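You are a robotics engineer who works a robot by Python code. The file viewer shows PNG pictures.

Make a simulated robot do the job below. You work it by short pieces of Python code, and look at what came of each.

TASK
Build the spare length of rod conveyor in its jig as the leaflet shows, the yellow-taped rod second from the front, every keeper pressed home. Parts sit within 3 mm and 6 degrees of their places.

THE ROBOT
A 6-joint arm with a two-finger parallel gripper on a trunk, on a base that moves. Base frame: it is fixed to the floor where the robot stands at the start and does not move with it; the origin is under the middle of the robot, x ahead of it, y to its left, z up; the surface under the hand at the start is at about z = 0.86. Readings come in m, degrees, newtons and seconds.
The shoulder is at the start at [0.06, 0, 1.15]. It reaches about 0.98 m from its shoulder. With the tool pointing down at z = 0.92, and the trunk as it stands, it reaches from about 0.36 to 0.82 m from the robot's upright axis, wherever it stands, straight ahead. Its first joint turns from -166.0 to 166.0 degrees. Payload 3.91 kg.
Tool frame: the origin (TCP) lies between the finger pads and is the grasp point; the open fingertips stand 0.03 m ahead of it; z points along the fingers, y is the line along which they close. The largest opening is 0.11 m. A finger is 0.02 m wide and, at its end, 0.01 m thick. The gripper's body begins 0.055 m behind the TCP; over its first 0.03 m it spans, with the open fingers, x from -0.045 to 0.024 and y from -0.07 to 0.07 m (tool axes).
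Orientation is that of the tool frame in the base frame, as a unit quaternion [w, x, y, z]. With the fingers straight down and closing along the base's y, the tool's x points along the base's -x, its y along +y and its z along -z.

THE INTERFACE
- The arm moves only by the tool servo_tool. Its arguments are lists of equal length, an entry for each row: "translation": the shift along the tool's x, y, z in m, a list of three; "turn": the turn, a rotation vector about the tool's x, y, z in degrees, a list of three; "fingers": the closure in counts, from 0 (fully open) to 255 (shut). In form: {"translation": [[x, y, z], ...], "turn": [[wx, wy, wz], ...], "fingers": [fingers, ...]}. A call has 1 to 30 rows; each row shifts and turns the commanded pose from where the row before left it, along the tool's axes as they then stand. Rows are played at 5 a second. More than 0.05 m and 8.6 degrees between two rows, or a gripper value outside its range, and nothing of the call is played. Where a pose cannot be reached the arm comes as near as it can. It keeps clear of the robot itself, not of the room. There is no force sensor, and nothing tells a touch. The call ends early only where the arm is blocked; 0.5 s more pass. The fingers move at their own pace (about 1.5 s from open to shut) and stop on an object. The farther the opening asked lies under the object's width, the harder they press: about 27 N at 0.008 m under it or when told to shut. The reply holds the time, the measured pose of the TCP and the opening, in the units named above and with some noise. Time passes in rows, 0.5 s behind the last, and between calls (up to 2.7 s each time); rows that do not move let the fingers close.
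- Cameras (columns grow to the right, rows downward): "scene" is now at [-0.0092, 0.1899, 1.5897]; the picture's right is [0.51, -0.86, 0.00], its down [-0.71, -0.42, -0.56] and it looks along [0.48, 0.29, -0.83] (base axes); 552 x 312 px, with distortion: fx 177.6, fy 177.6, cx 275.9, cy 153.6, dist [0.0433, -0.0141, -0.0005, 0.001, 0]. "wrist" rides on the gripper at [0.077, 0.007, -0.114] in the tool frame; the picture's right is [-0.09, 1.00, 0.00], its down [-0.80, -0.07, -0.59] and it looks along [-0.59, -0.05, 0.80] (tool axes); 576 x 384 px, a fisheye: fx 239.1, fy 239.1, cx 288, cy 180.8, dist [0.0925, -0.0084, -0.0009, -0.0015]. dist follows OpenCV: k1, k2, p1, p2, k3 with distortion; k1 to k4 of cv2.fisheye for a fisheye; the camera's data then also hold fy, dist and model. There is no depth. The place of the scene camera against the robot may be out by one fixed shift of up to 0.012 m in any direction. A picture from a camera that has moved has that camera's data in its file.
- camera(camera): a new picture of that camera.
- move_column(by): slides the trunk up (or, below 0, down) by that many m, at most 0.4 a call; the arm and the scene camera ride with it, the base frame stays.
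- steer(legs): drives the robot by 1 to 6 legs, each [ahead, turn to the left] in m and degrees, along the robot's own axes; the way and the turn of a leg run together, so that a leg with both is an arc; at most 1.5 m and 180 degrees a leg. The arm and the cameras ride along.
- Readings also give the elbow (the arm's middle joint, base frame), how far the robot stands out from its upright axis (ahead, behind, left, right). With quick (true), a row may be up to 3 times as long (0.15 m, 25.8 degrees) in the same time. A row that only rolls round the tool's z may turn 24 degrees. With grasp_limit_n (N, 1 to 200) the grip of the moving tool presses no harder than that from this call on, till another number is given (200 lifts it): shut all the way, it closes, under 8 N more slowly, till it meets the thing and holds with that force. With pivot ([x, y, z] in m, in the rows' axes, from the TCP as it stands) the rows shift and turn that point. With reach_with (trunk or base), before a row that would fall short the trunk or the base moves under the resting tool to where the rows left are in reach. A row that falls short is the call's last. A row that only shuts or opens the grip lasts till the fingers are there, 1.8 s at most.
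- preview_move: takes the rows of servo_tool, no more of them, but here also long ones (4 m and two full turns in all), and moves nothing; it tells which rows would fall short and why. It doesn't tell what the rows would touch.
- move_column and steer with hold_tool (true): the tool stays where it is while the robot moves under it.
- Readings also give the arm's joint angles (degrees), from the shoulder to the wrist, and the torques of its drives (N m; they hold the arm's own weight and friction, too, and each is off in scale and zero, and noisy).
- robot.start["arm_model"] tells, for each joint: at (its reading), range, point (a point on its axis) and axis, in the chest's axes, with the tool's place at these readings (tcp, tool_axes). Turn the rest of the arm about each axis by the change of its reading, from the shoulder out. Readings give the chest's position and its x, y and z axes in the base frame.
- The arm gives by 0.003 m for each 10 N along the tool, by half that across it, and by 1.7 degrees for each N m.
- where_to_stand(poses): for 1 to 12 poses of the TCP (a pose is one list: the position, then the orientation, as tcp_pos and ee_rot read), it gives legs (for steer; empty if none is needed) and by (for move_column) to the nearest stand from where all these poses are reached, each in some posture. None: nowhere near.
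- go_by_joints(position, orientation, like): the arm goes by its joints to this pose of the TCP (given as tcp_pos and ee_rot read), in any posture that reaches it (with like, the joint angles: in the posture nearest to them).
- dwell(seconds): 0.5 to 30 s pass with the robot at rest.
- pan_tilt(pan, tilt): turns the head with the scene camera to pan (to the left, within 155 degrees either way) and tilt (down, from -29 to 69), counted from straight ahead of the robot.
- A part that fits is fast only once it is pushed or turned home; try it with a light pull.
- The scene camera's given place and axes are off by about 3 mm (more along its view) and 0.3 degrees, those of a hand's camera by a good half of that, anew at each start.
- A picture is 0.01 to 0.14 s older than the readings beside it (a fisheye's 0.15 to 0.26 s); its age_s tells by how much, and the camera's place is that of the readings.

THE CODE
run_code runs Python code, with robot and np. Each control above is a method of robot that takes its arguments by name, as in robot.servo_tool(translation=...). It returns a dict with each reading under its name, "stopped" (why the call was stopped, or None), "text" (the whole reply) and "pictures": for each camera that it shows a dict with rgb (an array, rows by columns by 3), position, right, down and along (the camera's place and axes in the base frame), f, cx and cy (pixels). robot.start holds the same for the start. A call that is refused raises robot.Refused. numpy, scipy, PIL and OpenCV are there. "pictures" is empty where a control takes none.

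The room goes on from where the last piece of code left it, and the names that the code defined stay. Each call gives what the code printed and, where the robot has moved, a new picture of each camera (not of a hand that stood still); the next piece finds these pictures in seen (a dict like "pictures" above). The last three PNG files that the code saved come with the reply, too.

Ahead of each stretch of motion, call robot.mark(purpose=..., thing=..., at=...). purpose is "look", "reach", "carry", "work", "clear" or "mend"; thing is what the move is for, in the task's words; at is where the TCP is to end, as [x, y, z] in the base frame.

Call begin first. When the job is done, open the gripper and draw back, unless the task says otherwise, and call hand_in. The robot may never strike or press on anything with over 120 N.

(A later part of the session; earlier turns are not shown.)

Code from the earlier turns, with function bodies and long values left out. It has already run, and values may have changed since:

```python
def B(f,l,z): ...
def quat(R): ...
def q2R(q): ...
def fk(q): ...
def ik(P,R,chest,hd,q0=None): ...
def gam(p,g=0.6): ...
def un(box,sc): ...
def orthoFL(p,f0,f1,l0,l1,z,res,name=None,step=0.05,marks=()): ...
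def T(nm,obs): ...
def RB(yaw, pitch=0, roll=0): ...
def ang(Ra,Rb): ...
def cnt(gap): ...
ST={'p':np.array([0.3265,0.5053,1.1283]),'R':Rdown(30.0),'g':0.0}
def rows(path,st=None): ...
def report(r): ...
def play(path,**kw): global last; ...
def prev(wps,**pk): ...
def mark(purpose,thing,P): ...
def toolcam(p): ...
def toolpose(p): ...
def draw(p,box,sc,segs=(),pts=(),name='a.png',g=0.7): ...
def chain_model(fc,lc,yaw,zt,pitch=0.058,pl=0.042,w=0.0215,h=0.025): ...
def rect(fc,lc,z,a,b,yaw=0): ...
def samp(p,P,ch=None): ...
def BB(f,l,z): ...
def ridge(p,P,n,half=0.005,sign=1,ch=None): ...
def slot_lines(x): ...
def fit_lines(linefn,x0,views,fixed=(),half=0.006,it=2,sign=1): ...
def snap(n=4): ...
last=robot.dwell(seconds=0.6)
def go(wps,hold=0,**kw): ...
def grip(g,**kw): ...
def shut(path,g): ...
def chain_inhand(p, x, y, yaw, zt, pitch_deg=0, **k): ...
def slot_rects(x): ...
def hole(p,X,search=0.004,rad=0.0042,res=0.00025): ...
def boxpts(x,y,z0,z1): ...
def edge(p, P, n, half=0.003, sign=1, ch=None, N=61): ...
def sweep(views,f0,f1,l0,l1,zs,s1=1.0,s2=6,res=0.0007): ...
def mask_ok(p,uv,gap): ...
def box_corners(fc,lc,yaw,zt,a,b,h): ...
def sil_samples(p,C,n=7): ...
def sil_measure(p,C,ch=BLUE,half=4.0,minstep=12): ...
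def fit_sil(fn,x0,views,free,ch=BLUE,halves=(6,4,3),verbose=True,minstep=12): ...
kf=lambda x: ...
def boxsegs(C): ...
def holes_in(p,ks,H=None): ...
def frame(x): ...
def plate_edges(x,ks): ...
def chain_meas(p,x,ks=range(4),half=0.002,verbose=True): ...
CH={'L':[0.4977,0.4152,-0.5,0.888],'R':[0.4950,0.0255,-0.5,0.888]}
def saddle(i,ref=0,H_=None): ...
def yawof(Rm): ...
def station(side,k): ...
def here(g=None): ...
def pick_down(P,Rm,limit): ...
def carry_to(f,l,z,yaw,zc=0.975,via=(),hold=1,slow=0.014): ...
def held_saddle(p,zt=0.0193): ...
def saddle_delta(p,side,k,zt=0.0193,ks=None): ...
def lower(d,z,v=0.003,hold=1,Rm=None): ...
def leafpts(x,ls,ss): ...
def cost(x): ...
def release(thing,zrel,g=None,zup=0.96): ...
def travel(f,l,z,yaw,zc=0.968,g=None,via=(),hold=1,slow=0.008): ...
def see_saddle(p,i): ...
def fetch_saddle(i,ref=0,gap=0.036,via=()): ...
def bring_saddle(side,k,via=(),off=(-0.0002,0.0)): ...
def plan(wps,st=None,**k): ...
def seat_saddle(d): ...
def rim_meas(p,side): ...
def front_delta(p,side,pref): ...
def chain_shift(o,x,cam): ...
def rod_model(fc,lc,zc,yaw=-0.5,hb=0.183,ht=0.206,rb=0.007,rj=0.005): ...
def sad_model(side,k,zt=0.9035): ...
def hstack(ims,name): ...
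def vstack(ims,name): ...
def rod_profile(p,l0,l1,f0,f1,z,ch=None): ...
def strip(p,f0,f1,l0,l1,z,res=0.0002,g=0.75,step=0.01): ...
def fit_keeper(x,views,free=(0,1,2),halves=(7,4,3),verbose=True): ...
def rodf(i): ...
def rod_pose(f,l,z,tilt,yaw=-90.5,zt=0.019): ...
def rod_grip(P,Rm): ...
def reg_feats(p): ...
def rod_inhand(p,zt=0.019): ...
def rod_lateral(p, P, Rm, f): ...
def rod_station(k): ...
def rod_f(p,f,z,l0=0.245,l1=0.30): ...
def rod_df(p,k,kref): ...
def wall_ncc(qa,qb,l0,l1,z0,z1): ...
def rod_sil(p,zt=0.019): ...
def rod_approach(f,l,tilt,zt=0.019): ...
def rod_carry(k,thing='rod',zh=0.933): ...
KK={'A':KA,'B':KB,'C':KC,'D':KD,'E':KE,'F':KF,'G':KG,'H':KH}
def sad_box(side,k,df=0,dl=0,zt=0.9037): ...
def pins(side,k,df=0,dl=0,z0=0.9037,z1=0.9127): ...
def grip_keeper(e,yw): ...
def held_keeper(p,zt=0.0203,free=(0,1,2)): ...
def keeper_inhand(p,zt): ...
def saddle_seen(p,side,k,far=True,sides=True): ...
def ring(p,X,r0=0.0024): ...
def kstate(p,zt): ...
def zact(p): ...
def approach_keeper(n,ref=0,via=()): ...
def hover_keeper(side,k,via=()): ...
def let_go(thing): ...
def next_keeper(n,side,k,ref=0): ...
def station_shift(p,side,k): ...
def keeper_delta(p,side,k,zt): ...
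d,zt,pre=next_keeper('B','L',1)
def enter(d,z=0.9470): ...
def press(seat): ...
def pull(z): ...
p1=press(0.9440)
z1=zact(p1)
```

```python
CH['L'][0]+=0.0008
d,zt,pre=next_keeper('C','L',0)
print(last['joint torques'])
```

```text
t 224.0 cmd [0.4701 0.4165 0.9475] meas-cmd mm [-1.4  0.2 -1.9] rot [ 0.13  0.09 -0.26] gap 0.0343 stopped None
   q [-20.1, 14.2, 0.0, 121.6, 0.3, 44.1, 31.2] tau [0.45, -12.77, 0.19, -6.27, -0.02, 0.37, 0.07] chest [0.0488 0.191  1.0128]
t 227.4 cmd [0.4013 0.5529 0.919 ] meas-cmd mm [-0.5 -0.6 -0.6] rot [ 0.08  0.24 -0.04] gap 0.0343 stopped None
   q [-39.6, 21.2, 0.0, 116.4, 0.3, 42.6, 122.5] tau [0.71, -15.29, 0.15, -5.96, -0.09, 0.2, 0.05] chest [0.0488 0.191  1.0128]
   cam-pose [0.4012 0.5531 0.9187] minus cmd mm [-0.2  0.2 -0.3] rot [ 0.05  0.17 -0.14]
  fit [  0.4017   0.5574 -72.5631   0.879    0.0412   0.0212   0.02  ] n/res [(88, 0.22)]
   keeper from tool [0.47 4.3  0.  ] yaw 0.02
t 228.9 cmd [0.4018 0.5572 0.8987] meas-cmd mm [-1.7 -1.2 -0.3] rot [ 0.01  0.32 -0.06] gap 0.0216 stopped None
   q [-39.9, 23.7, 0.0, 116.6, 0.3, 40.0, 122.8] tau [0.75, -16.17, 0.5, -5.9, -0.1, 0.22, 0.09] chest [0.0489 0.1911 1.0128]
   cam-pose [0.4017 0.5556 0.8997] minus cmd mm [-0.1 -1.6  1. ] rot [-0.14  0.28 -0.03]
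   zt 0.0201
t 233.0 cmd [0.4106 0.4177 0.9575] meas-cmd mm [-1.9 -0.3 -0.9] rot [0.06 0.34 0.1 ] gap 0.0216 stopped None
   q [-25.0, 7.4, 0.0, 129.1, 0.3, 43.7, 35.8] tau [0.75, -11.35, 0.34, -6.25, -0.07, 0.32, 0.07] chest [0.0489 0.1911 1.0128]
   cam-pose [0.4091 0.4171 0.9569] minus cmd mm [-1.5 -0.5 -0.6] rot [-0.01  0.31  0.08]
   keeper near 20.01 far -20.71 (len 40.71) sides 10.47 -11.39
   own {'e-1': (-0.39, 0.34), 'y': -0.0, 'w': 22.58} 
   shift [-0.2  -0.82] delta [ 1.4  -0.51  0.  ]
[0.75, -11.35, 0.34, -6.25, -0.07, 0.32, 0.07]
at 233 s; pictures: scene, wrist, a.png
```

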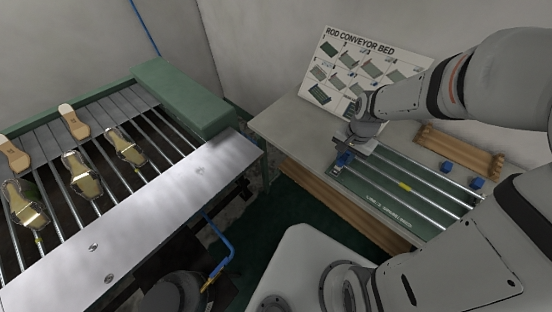

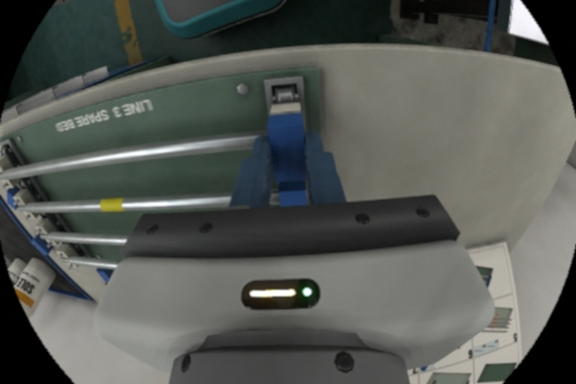

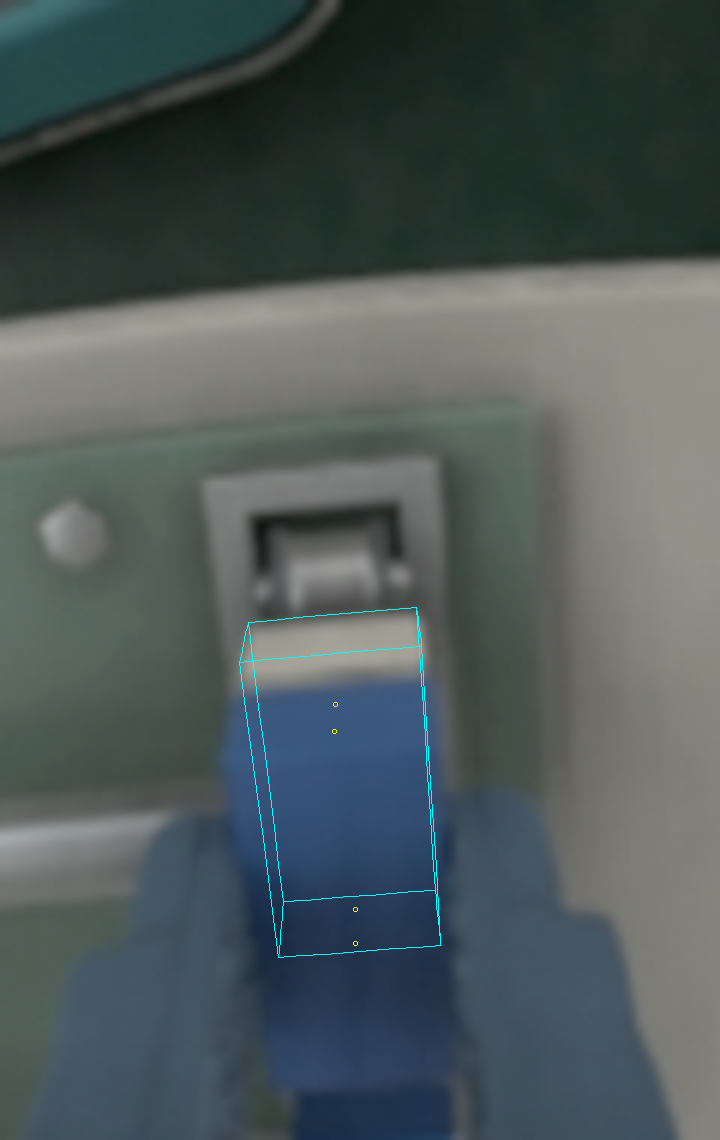

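```python
d=B(0.0018,-0.0004,0)
p0=enter(d,0.9478)
```

```text
t 234.3 cmd [0.4124 0.4173 0.9478] meas-cmd mm [-1.7  0.  -1.9] rot [0.06 0.34 0.1 ] gap 0.0216 stopped None
   q [-24.8, 8.6, 0.0, 129.5, 0.3, 42.1, 35.6] tau [0.76, -11.71, 0.16, -6.01, -0.1, 0.22, 0.02] chest [0.0488 0.191  1.0128]
   cam-pose [0.4105 0.4166 0.9472] minus cmd mm [-1.9 -0.7 -0.6] rot [0.04 0.25 0.08]
   zact 0.9465 tau [0.76, -11.71, 0.16, -6.01, -0.1, 0.22, 0.02]
at 234 s; pictures: scene, wrist, a.png
```

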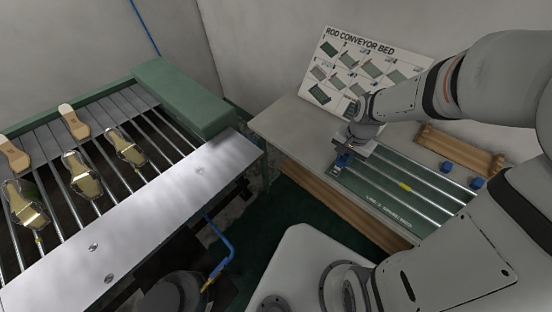

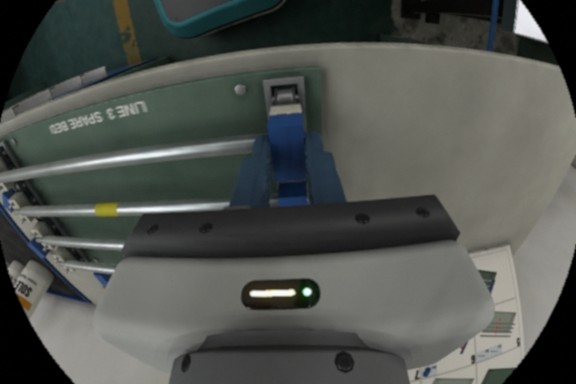

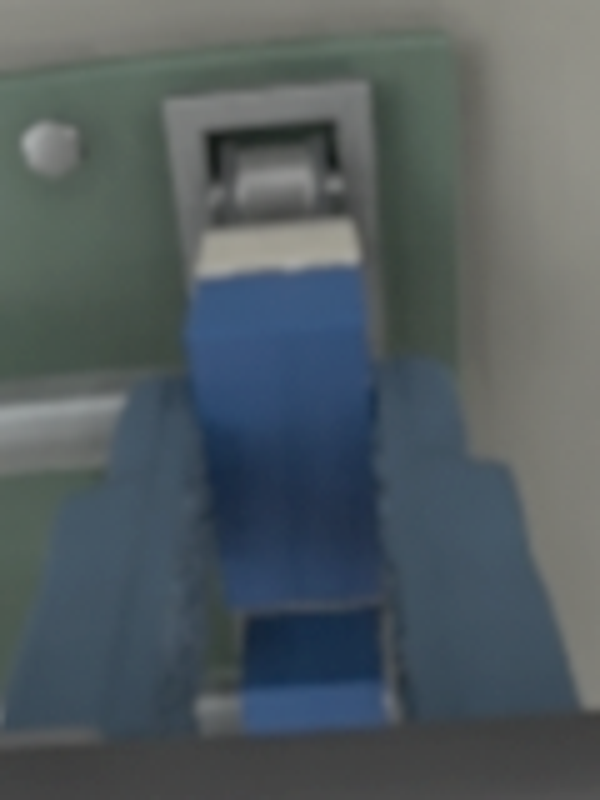

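```python
p1=press(0.9452); z1=zact(p1)
p2=pull(z1+0.003)
```

```text
t 235.6 cmd [0.4124 0.4173 0.9327] meas-cmd mm [-1.4 -1.3 12.3] rot [ 0.11 -0.02  0.1 ] gap 0.0216 stopped None
   q [-24.8, 9.0, 0.0, 129.6, 0.2, 41.3, 35.6] tau [0.65, 0.71, 0.26, 1.59, -0.06, -0.46, 0.09] chest [0.0472 0.1893 1.0126]
   cam-pose [0.4106 0.4158 0.946 ] minus cmd mm [-1.8 -1.5 13.3] rot [0.31 0.01 0.04]
   pressed zact 0.9455 tau [0.65, 0.71, 0.26, 1.59, -0.06, -0.46, 0.09]
t 236.7 cmd [0.4124 0.4173 0.9485] meas-cmd mm [-1.7 -0.2 -2.2] rot [0.08 0.45 0.1 ] gap 0.0216 stopped None
   q [-24.7, 8.6, 0.0, 129.6, 0.3, 42.0, 35.5] tau [0.64, -12.55, 0.21, -7.11, -0.04, 0.26, 0.07] chest [0.0488 0.192  1.0126]
   cam-pose [0.4106 0.4175 0.9467] minus cmd mm [-1.8  0.3 -1.9] rot [0.05 0.18 0.07]
   pulled zact 0.9465 tau [0.64, -12.55, 0.21, -7.11, -0.04, 0.26, 0.07]
at 237 s; pictures: scene, wrist, a.png, b.png
```

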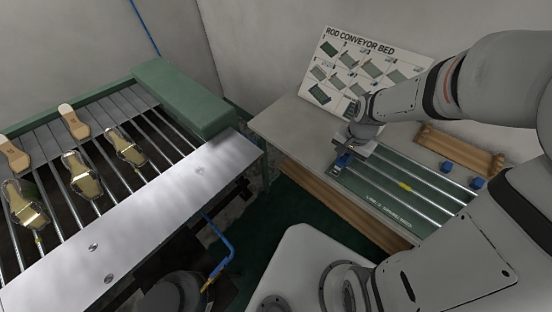

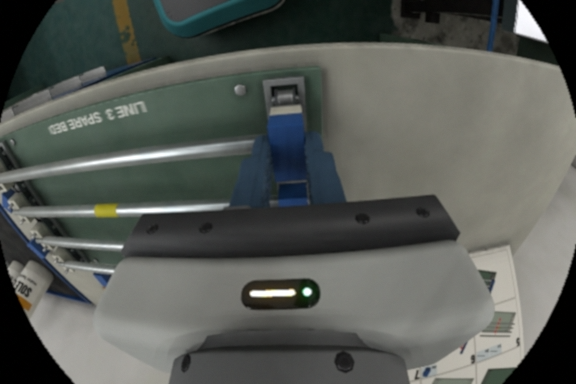

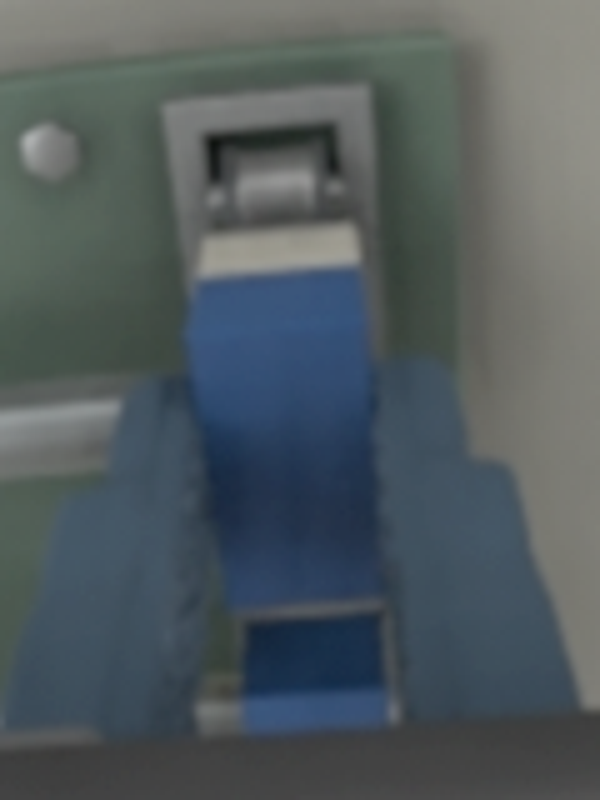

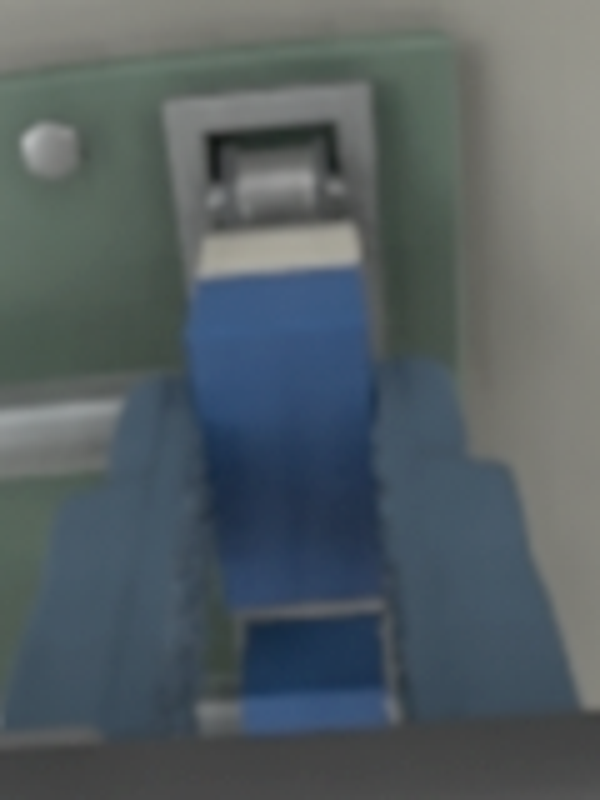

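```python
CH['R'][0]+=0.0008; CH['R'][1]+=0.0008
let_go('keeper')
pre,e,yw=approach_keeper('E',0)
draw(pre,(180,0,400,220),4,[],[],name='a.png')
```

```text
t 237.3 cmd [0.4124 0.4173 0.9485] meas-cmd mm [-1.3  1.2  0.4] rot [0.06 0.34 0.1 ] gap 0.0344 stopped None
   q [-24.7, 8.4, 0.0, 129.4, 0.4, 42.3, 35.4] tau [0.11, -10.58, 0.48, -5.81, -0.15, 0.34, 0.12] chest [0.0486 0.1919 1.0129]
t 240.8 cmd [0.6736 0.1273 0.919 ] meas-cmd mm [-1.6  0.2 -1.3] rot [ 0.13  0.1  -0.24] gap 0.0344 stopped None
   q [18.1, 34.2, 0.0, 94.1, 0.2, 51.9, -8.8] tau [0.61, -20.62, 0.17, -6.59, -0.06, 0.3, 0.05] chest [0.0486 0.1917 1.0128]
   cam-pose [0.6726 0.1271 0.918 ] minus cmd mm [-1.  -0.2 -1. ] rot [ 0.22  0.12 -0.26]
  fit [0.6736 0.1278 1.1634 0.879  0.0412 0.0212 0.02  ] n/res [(85, 0.27)]
   keeper from tool [1.02 0.71 0.  ] yaw 0.08
at 241 s; pictures: scene, wrist, a.png
```

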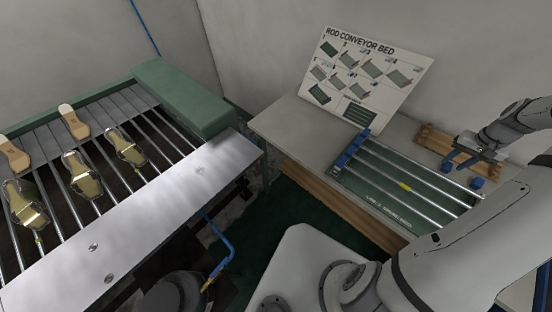

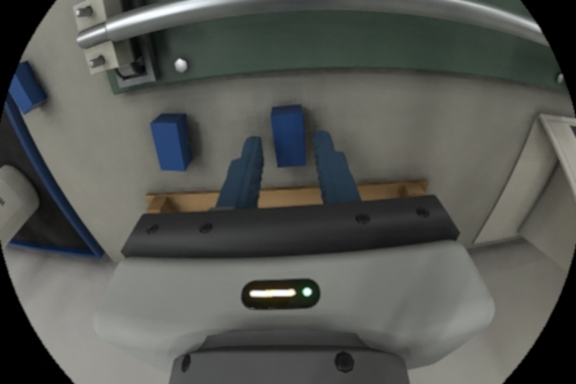

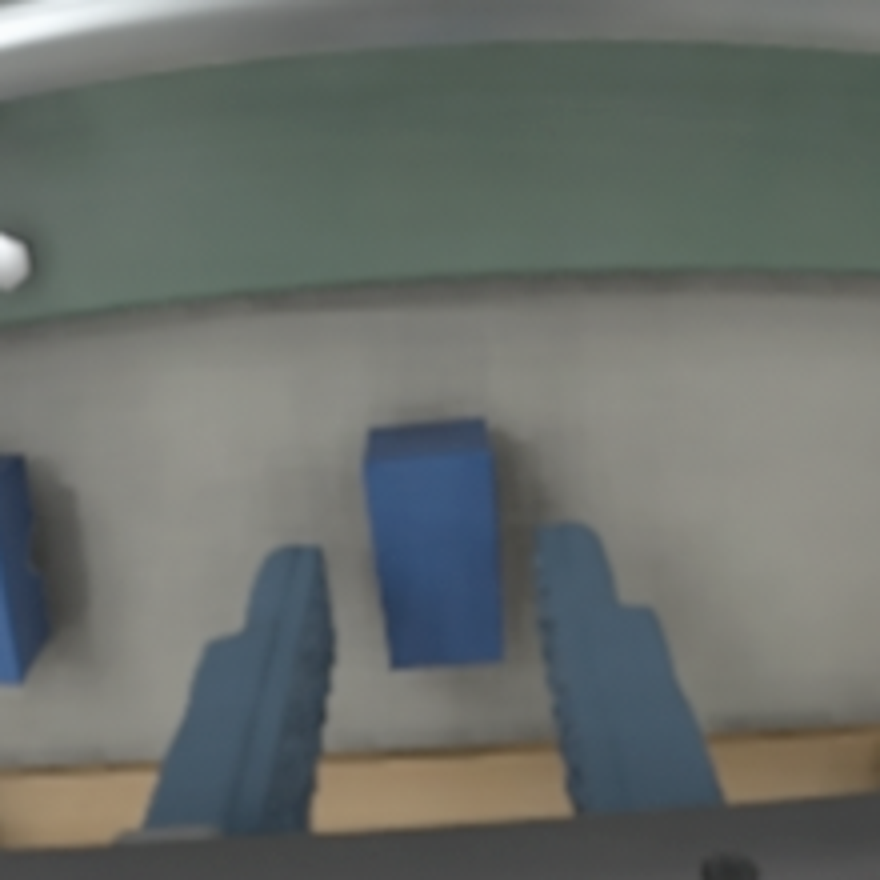

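```python
pG=grip_keeper(e,yw); zt=zact(pG)-0.879; print('   zt',round(zt,4))
p=hover_keeper('R',3)
d=keeper_delta(p,'R',3,zt); print(last['joint torques'])
```

```text
t 242.3 cmd [0.6746 0.128  0.8987] meas-cmd mm [-1.6  0.1 -0.2] rot [0.15 0.21 0.15] gap 0.0215 stopped None
   q [18.0, 35.8, 0.0, 94.9, 0.2, 49.6, -9.2] tau [0.8, -21.14, 0.48, -6.56, -0.08, 0.3, 0.07] chest [0.0488 0.1918 1.0128]
   cam-pose [0.6732 0.1283 0.8977] minus cmd mm [-1.4  0.3 -1. ] rot [0.21 0.14 0.15]
   zt 0.0191
t 245.4 cmd [0.5823 0.0265 0.9575] meas-cmd mm [-1.2 -1.  -1.5] rot [ 0.04  0.23 -0.14] gap 0.0218 stopped None
   q [30.9, 23.4, 0.0, 105.6, 0.0, 51.3, -19.6] tau [0.55, -17.06, 0.31, -6.76, -0.08, 0.29, 0.08] chest [0.0486 0.1917 1.0128]
   cam-pose [0.5813 0.027  0.9567] minus cmd mm [-1.   0.5 -0.8] rot [ 0.06  0.22 -0.16]
   keeper near 19.24 far -21.55 (len 40.79) sides 10.63 -11.24
   own {'e-1': (-0.25, 0.33), 'y': -0.11, 'w': 22.81} ('next', {'e-1': (-0.13, -0.01), 'e+1': (0.37, 0.24), 'y': 0.15, 'w': 22.3}, [[0.0, 0.0], [0.4, 0.0]])
   shift [-1.24  0.22] delta [-0.98 -0.71  0.  ]
[0.55, -17.06, 0.31, -6.76, -0.08, 0.29, 0.08]
at 245 s; pictures: scene, wrist, a.png
```

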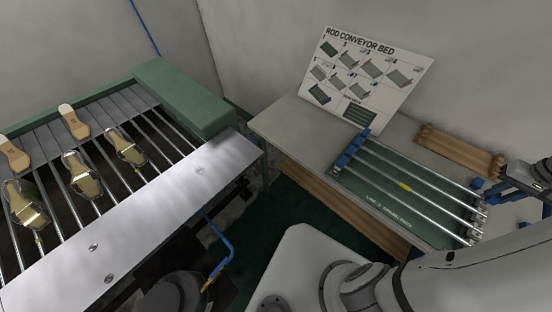

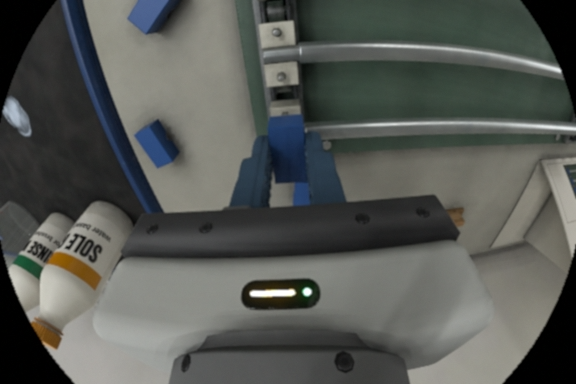

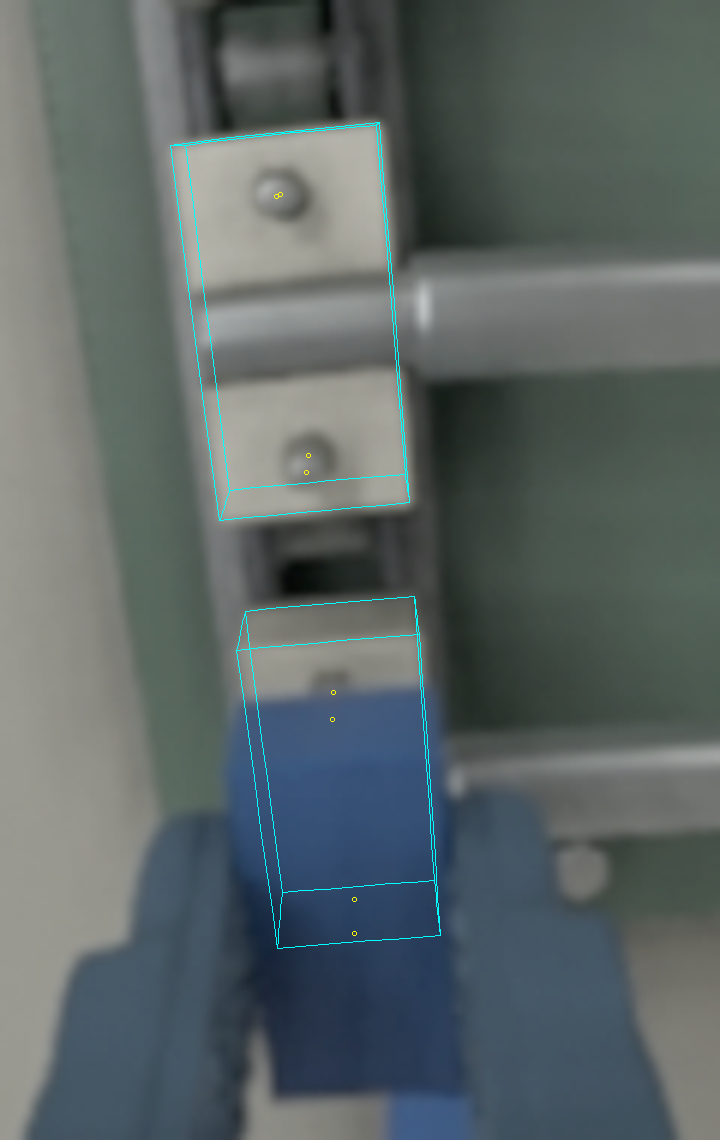

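```python
p0=enter(d*0.9,0.9475)
```

```text
t 246.9 cmd [0.5814 0.0259 0.9475] meas-cmd mm [-2.   0.  -0.8] rot [ 0.04  0.23 -0.14] gap 0.0218 stopped None
   q [31.0, 24.1, 0.0, 106.2, 0.0, 49.9, -19.7] tau [0.7, -16.64, 0.33, -6.84, -0.05, 0.12, 0.05] chest [0.0486 0.1918 1.0128]
   cam-pose [0.5818 0.0247 0.9463] minus cmd mm [ 0.4 -1.2 -1.2] rot [ 0.07  0.19 -0.13]
   zact 0.9465 tau [0.7, -16.64, 0.33, -6.84, -0.05, 0.12, 0.05]
at 247 s; pictures: scene, wrist, a.png
```

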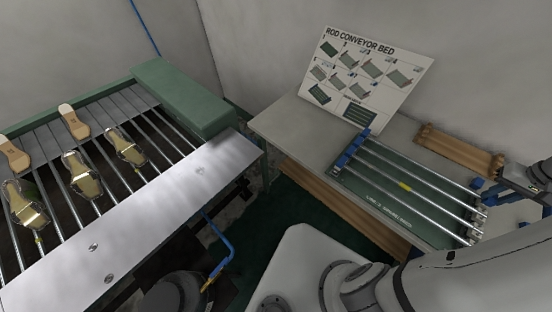

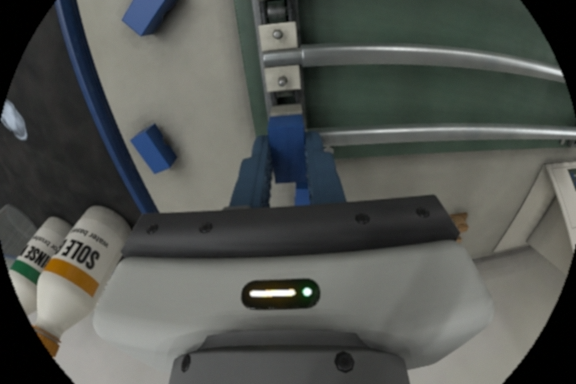

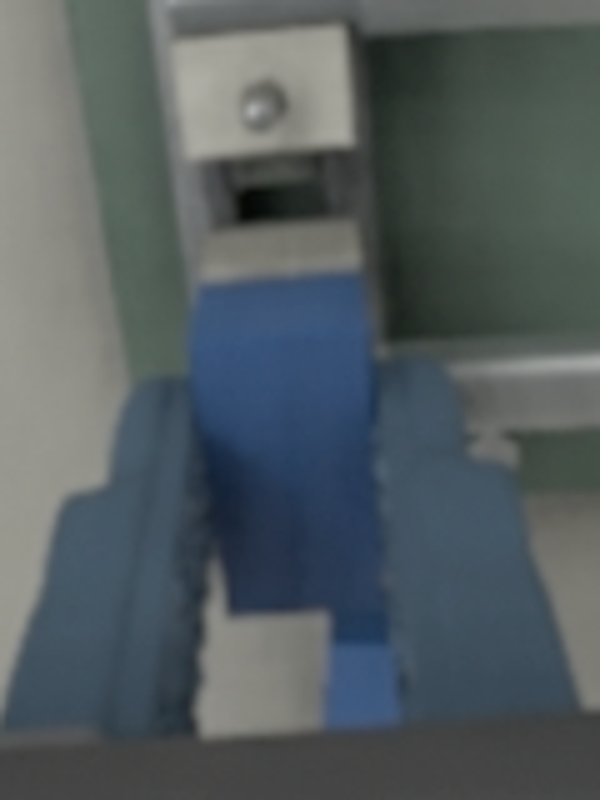

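```python
p1=press(0.9440); z1=zact(p1)
p2=pull(z1+0.0035)
```

```text
t 248.4 cmd [0.5814 0.0259 0.9315] meas-cmd mm [-1.9 -0.1 12.4] rot [-0.15 -0.21 -0.14] gap 0.0218 stopped None
   q [31.0, 24.5, 0.0, 106.3, 0.0, 49.1, -19.7] tau [0.61, -2.25, 0.34, 2.32, -0.18, -0.33, 0.03] chest [0.0464 0.1899 1.0111]
   cam-pose [0.5801 0.0256 0.9448] minus cmd mm [-1.3 -0.3 13.3] rot [-0.12 -0.32 -0.14]
   pressed zact 0.9443 tau [0.61, -2.25, 0.34, 2.32, -0.18, -0.33, 0.03]
t 249.5 cmd [0.5814 0.0259 0.9478] meas-cmd mm [-1.8  1.1 -4. ] rot [-0.02 -0.11 -0.14] gap 0.0218 stopped None
   q [31.0, 24.0, 0.0, 106.6, 0.1, 49.2, -19.8] tau [0.88, -20.63, 0.12, -8.53, -0.06, 0.38, 0.02] chest [0.0489 0.19   1.0125]
   cam-pose [0.581  0.0257 0.9455] minus cmd mm [-0.4 -0.2 -2.3] rot [-0.02 -0.23 -0.16]
   pulled zact 0.9447 tau [0.88, -20.63, 0.12, -8.53, -0.06, 0.38, 0.02]
at 250 s; pictures: scene, wrist, a.png, b.png
```

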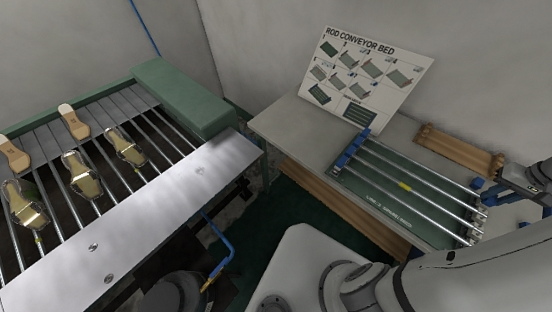

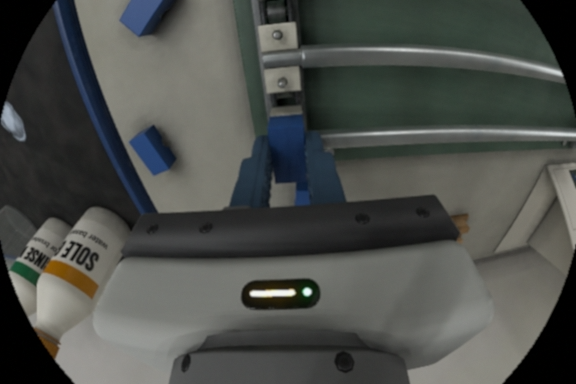

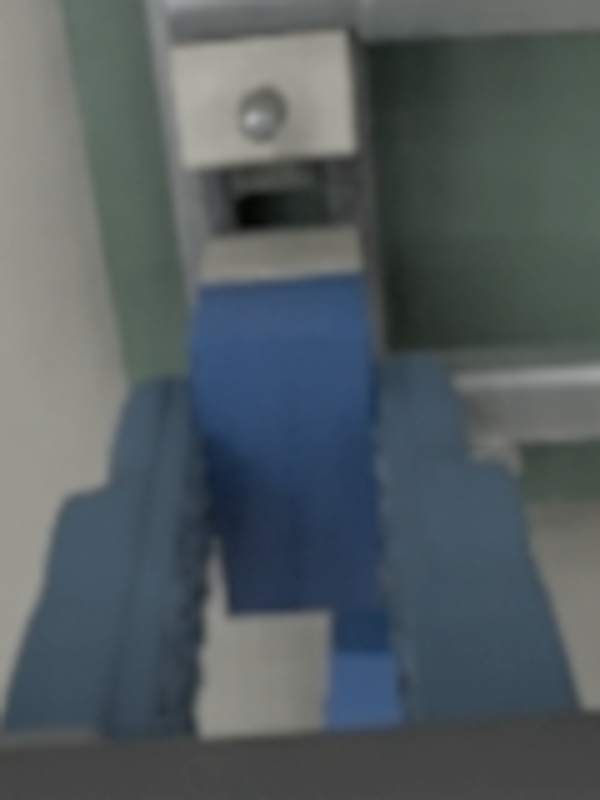

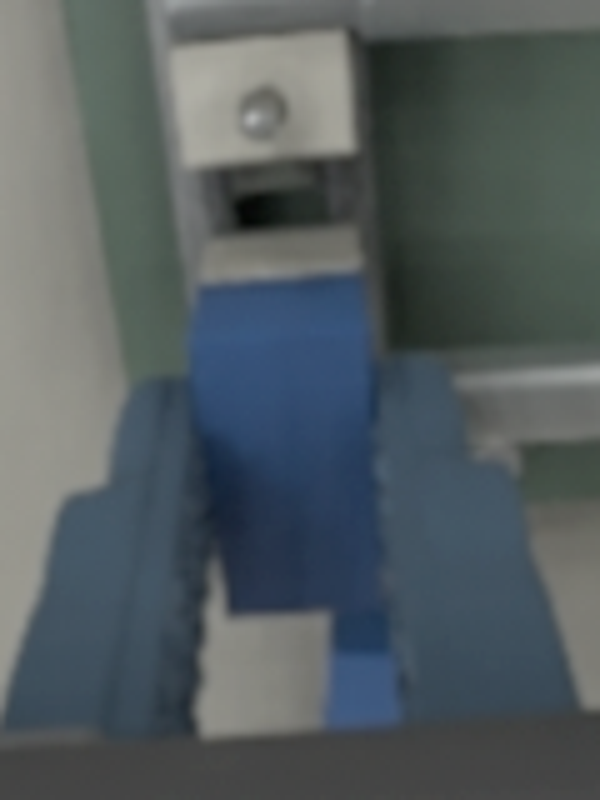

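```python
CH['R'][0]-=0.0005; CH['R'][1]-=0.0005
d,zt,pre=next_keeper('F','R',2)
print(last['joint torques'])
```

```text
t 250.3 cmd [0.5814 0.0259 0.9478] meas-cmd mm [-0.6 -0.3  0.1] rot [-0.04 -0.23 -0.14] gap 0.0346 stopped None
   q [31.0, 23.9, 0.0, 106.4, 0.1, 49.5, -19.8] tau [0.44, -16.59, 0.04, -6.7, -0.12, 0.4, 0.08] chest [0.0485 0.1901 1.0127]
t 252.5 cmd [0.6702 0.0344 0.919 ] meas-cmd mm [-1.5 -0.5 -1. ] rot [-0.06  0.25 -0.03] gap 0.0346 stopped None
   q [27.1, 36.2, 0.0, 90.4, -0.1, 53.6, -8.5] tau [0.58, -20.97, 0.6, -7.18, -0.09, 0.25, 0.08] chest [0.0487 0.1901 1.0127]
   cam-pose [0.6693 0.0333 0.9181] minus cmd mm [-0.9 -1.2 -0.9] rot [-0.03  0.2  -0.02]
  fit [ 0.6699  0.0335 -7.6913  0.879   0.0412  0.0212  0.02  ] n/res [(85, 0.31)]
   keeper from tool [0.63 0.25 0.  ] yaw 0.34
t 254.0 cmd [0.6709 0.0347 0.8987] meas-cmd mm [-1.5 -0.7 -1.2] rot [0.19 0.31 0.2 ] gap 0.0214 stopped None
   q [27.1, 37.8, 0.0, 91.1, -0.1, 51.4, -8.9] tau [0.76, -21.38, 0.26, -6.4, -0.11, 0.29, 0.05] chest [0.0486 0.1901 1.0127]
   cam-pose [0.6705 0.0339 0.8983] minus cmd mm [-0.4 -0.7 -0.4] rot [0.01 0.29 0.18]
   zt 0.0189
t 257.1 cmd [0.5238 0.0265 0.9575] meas-cmd mm [-1.4  0.1 -0.6] rot [-0.13 -0.09 -0.26] gap 0.0213 stopped None
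   q [33.4, 16.8, 0.0, 116.0, -0.1, 47.2, -22.1] tau [0.46, -14.38, 0.32, -6.56, -0.08, 0.34, 0.06] chest [0.0486 0.1901 1.0127]
   cam-pose [0.5208 0.0266 0.9568] minus cmd mm [-2.9  0.1 -0.7] rot [-0.15 -0.08 -0.27]
   keeper near 19.99 far -20.10 (len 40.09) sides 10.72 -11.25
   own {'e-1': (0.23, 0.35), 'y': -0.13, 'w': 22.57} ('next', {'e-1': (-0.18, -0.0), 'e+1': (0.46, 0.25), 'y': 0.18, 'w': 22.5}, [[0.0, 0.1], [0.6, -0.1]])
   shift [-1.59  0.08] delta [ 1.15 -0.34  0.  ]
[0.46, -14.38, 0.32, -6.56, -0.08, 0.34, 0.06]
at 257 s; pictures: scene, wrist, a.png
```

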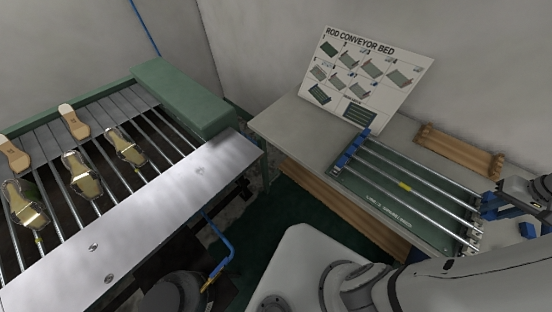

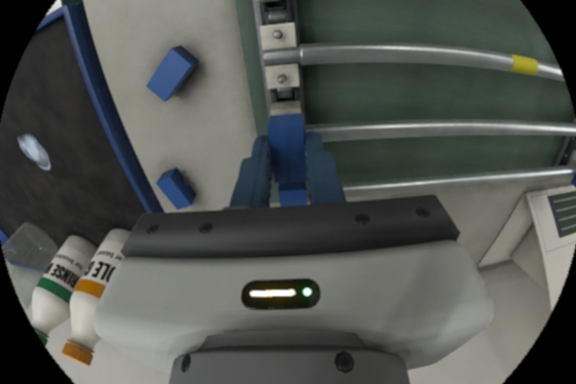

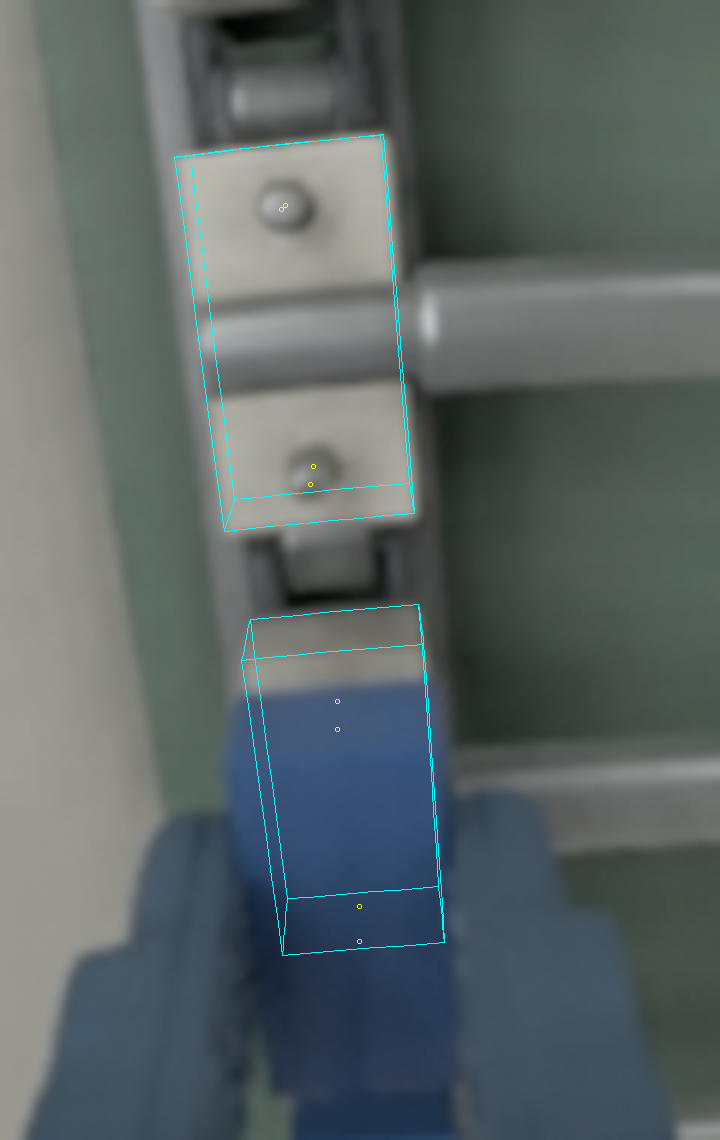

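```python
p0=enter(d*0.9,0.9472)
```

```text
t 258.8 cmd [0.5248 0.0262 0.9472] meas-cmd mm [-1.8 -0.3 -1.3] rot [-0.13 -0.09 -0.26] gap 0.0213 stopped None
   q [33.5, 17.8, 0.0, 116.3, -0.1, 45.8, -22.1] tau [0.57, -14.2, 0.29, -6.16, -0.13, 0.15, 0.07] chest [0.0485 0.1901 1.0127]
   cam-pose [0.5236 0.0262 0.947 ] minus cmd mm [-1.2 -0.1 -0.2] rot [-0.07 -0.14 -0.23]
   zact 0.9465 tau [0.57, -14.2, 0.29, -6.16, -0.13, 0.15, 0.07]
at 259 s; pictures: scene, wrist, a.png
```

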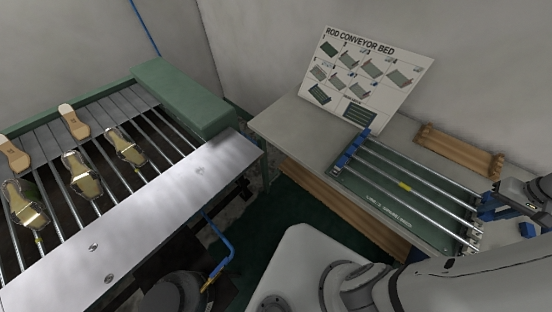

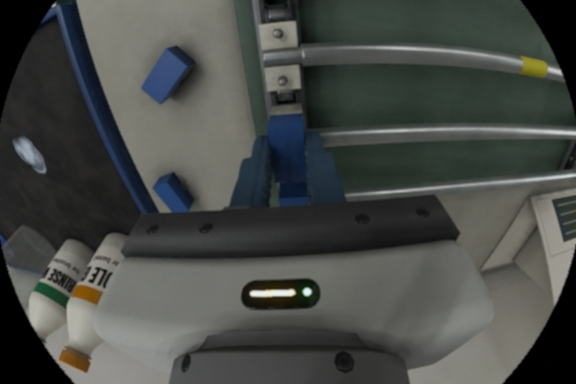

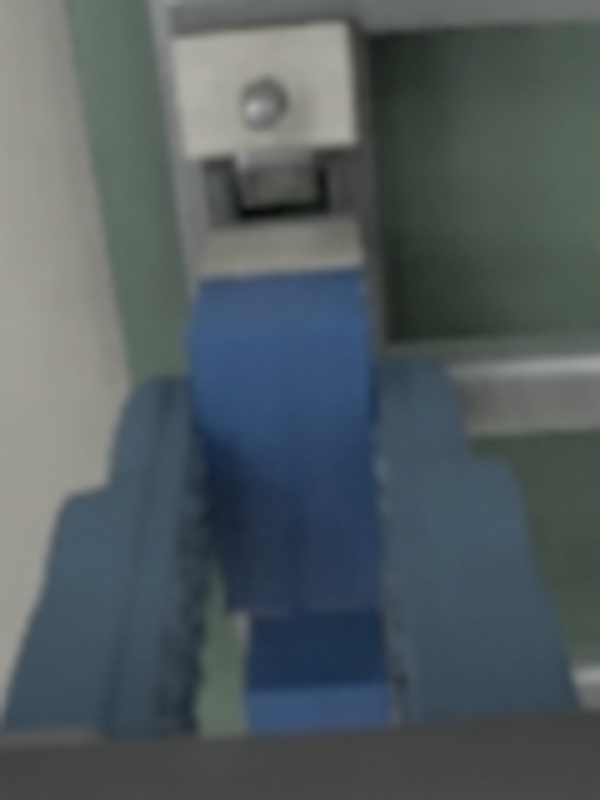

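```python
p1=press(0.9438); z1=zact(p1)
p2=pull(z1+0.0035)
```

```text
t 260.1 cmd [0.5248 0.0262 0.9313] meas-cmd mm [-2.5  0.1 11.9] rot [-0.19 -0.43 -0.14] gap 0.0213 stopped None
   q [33.5, 18.1, 0.0, 116.5, 0.0, 45.0, -22.2] tau [0.73, -0.56, 0.22, 1.85, -0.15, -0.31, 0.04] chest [0.0475 0.1901 1.0126]
   cam-pose [0.5227 0.0261 0.9444] minus cmd mm [-2.1 -0.2 13.1] rot [-0.2  -0.47 -0.19]
   pressed zact 0.9438 tau [0.73, -0.56, 0.22, 1.85, -0.15, -0.31, 0.04]
t 261.2 cmd [0.5248 0.0262 0.9473] meas-cmd mm [-2.1  0.  -4. ] rot [-0.06 -0.34 -0.14] gap 0.0213 stopped None
   q [33.5, 17.8, 0.0, 116.6, 0.0, 45.2, -22.2] tau [0.28, -16.9, 0.31, -7.9, -0.15, 0.32, 0.05] chest [0.0505 0.1897 1.0124]
   cam-pose [0.524  0.0271 0.9451] minus cmd mm [-0.8  0.8 -2.2] rot [-0.08 -0.41 -0.2 ]
   pulled zact 0.9442 tau [0.28, -16.9, 0.31, -7.9, -0.15, 0.32, 0.05]
at 261 s; pictures: scene, wrist, a.png, b.png
```

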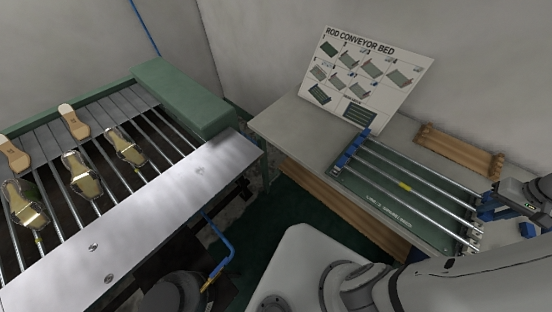

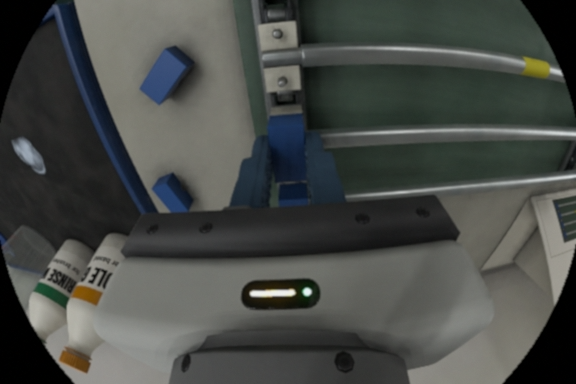

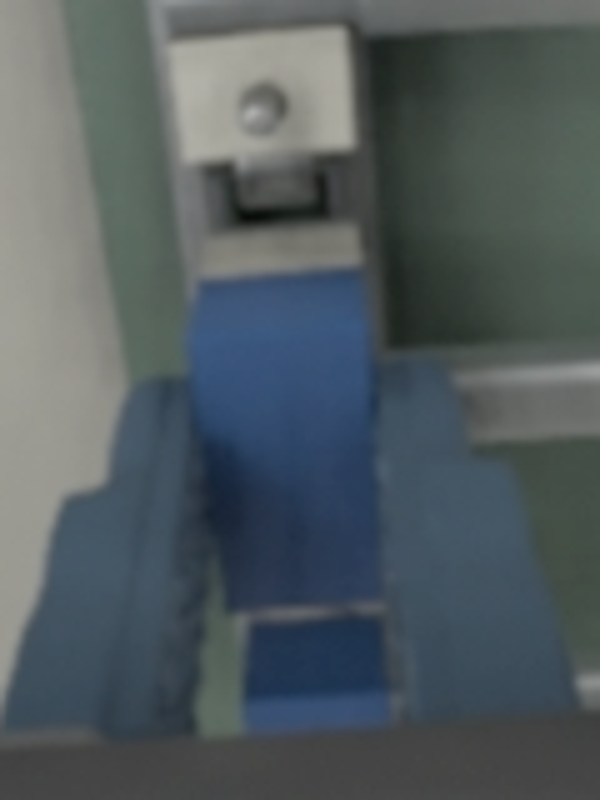

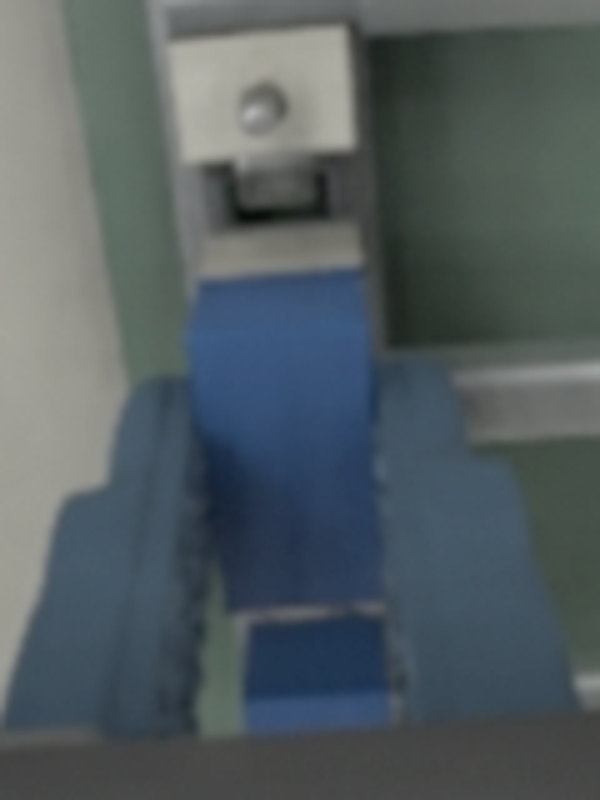

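```python
for n in 'HG':
    x=KK[n]; print(n,x); xn=fit_keeper([x[0],x[1],x[2],0.879],[p2])
```

```text
H [ 0.59261375 -0.10815483 15.10781328  0.879     ]
  fit [ 0.5935 -0.1074 14.169   0.879   0.0412  0.0212  0.02  ] n/res [(44, 0.24)]
G [  0.469051    -0.06737775 -51.89317037   0.879     ]
  fit [  0.4706  -0.0672 -52.2703   0.879    0.0412   0.0212   0.02  ] n/res [(79, 0.15)]
at 261 s; pictures: none, as the robot has not moved
```

```python
KK['H']=np.array([0.5933,-0.1077,14.6,0.879]); KK['G']=np.array([0.4701,-0.0672,-52.1,0.879])
CH['R'][0]+=0.0008; CH['R'][1]-=0.0002
d,zt,pre=next_keeper('H','R',1)
print(last['joint torques'])
```

```text
t 262.0 cmd [0.5248 0.0262 0.9473] meas-cmd mm [-0.3 -0.5 -1.5] rot [-0.07  0.25 -0.26] gap 0.0344 stopped None
   q [33.4, 18.0, 0.0, 116.0, -0.3, 46.3, -21.8] tau [0.67, -14.43, 0.09, -6.64, -0.13, 0.36, 0.09] chest [0.0502 0.1898 1.0126]
t 264.3 cmd [ 0.5933 -0.1077  0.919 ] meas-cmd mm [-1.3  0.1 -0.8] rot [ 0.    0.11 -0.28] gap 0.0344 stopped None
   q [43.2, 34.7, 0.0, 93.1, 0.0, 52.3, -46.9] tau [0.48, -20.19, 0.2, -7.16, -0.08, 0.25, 0.11] chest [0.0502 0.1898 1.0126]
   cam-pose [ 0.5913 -0.1087  0.9177] minus cmd mm [-2.  -1.  -1.3] rot [ 0.12  0.11 -0.3 ]
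  fit [ 0.5913 -0.1093 14.912   0.879   0.0412  0.0212  0.02  ] n/res [(87, 0.33)]
   keeper from tool [ 0.01 -0.55  0.  ] yaw 0.61
t 265.7 cmd [ 0.5933 -0.1082  0.8987] meas-cmd mm [-2.1 -0.5 -2.3] rot [ 0.12  0.22 -0.06] gap 0.0215 stopped None
   q [43.3, 36.3, 0.0, 93.8, 0.0, 50.0, -48.0] tau [0.44, -20.94, 0.06, -6.33, -0.12, 0.28, 0.04] chest [0.0503 0.1898 1.0126]
   cam-pose [ 0.5925 -0.1087  0.8978] minus cmd mm [-0.8 -0.5 -0.9] rot [ 0.13 -0.03  0.01]
   zt 0.0181
t 269.0 cmd [0.4666 0.0269 0.9575] meas-cmd mm [-0.8  0.3 -1. ] rot [0.   0.   0.33] gap 0.0215 stopped None
   q [36.6, 10.6, 0.0, 124.8, 0.0, 44.6, -25.8] tau [0.76, -12.26, 0.3, -6.26, -0.09, 0.36, 0.07] chest [0.0503 0.1898 1.0126]
   cam-pose [0.4643 0.0268 0.9569] minus cmd mm [-2.3 -0.  -0.6] rot [ 0.09 -0.04  0.24]
   keeper near 20.11 far -19.89 (len 40.00) sides 10.72 -11.13
   own {'e-1': (0.15, 0.34), 'y': -0.53, 'w': 24.42} ('next', {'e-1': (-0.1, -0.01), 'e+1': (0.19, 0.25), 'y': 0.31, 'w': 22.52}, [[-0.1, 0.2], [0.5, 0.0]])
   shift [-1.77  0.17] delta [ 0.46 -0.38  0.  ]
[0.76, -12.26, 0.3, -6.26, -0.09, 0.36, 0.07]
at 269 s; pictures: scene, wrist, a.png
```

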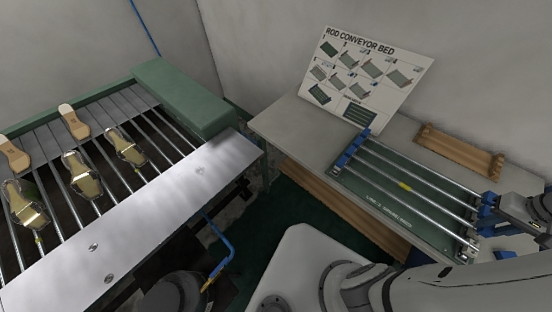

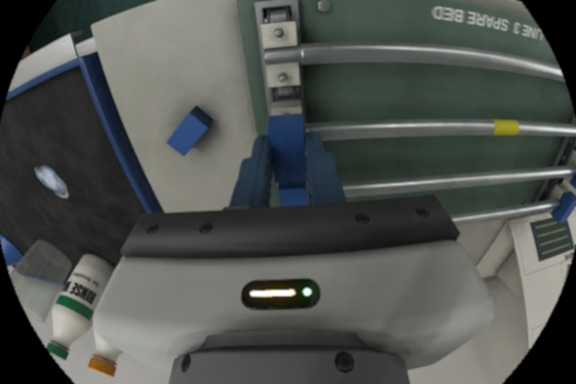

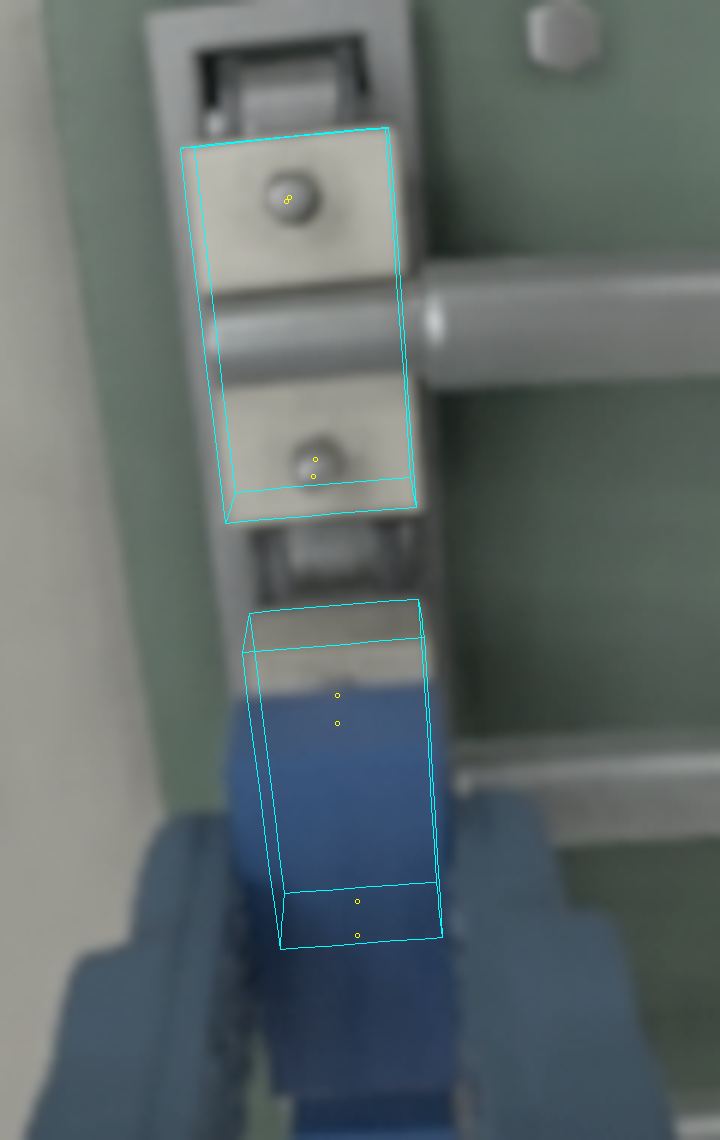

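```python
p0=enter(d*0.6,0.9470)
```

```text
t 270.5 cmd [0.4669 0.0266 0.947 ] meas-cmd mm [-2.2 -0.9 -0.7] rot [0.   0.   0.33] gap 0.0215 stopped None
   q [36.7, 11.6, 0.0, 125.4, 0.0, 43.0, -25.9] tau [0.8, -11.68, 0.33, -6.46, -0.03, 0.07, 0.08] chest [0.0502 0.1898 1.0126]
   cam-pose [0.4649 0.0268 0.9471] minus cmd mm [-2.   0.2  0.1] rot [ 0.03 -0.06  0.35]
   zact 0.9467 tau [0.8, -11.68, 0.33, -6.46, -0.03, 0.07, 0.08]
at 271 s; pictures: scene, wrist, a.png
```

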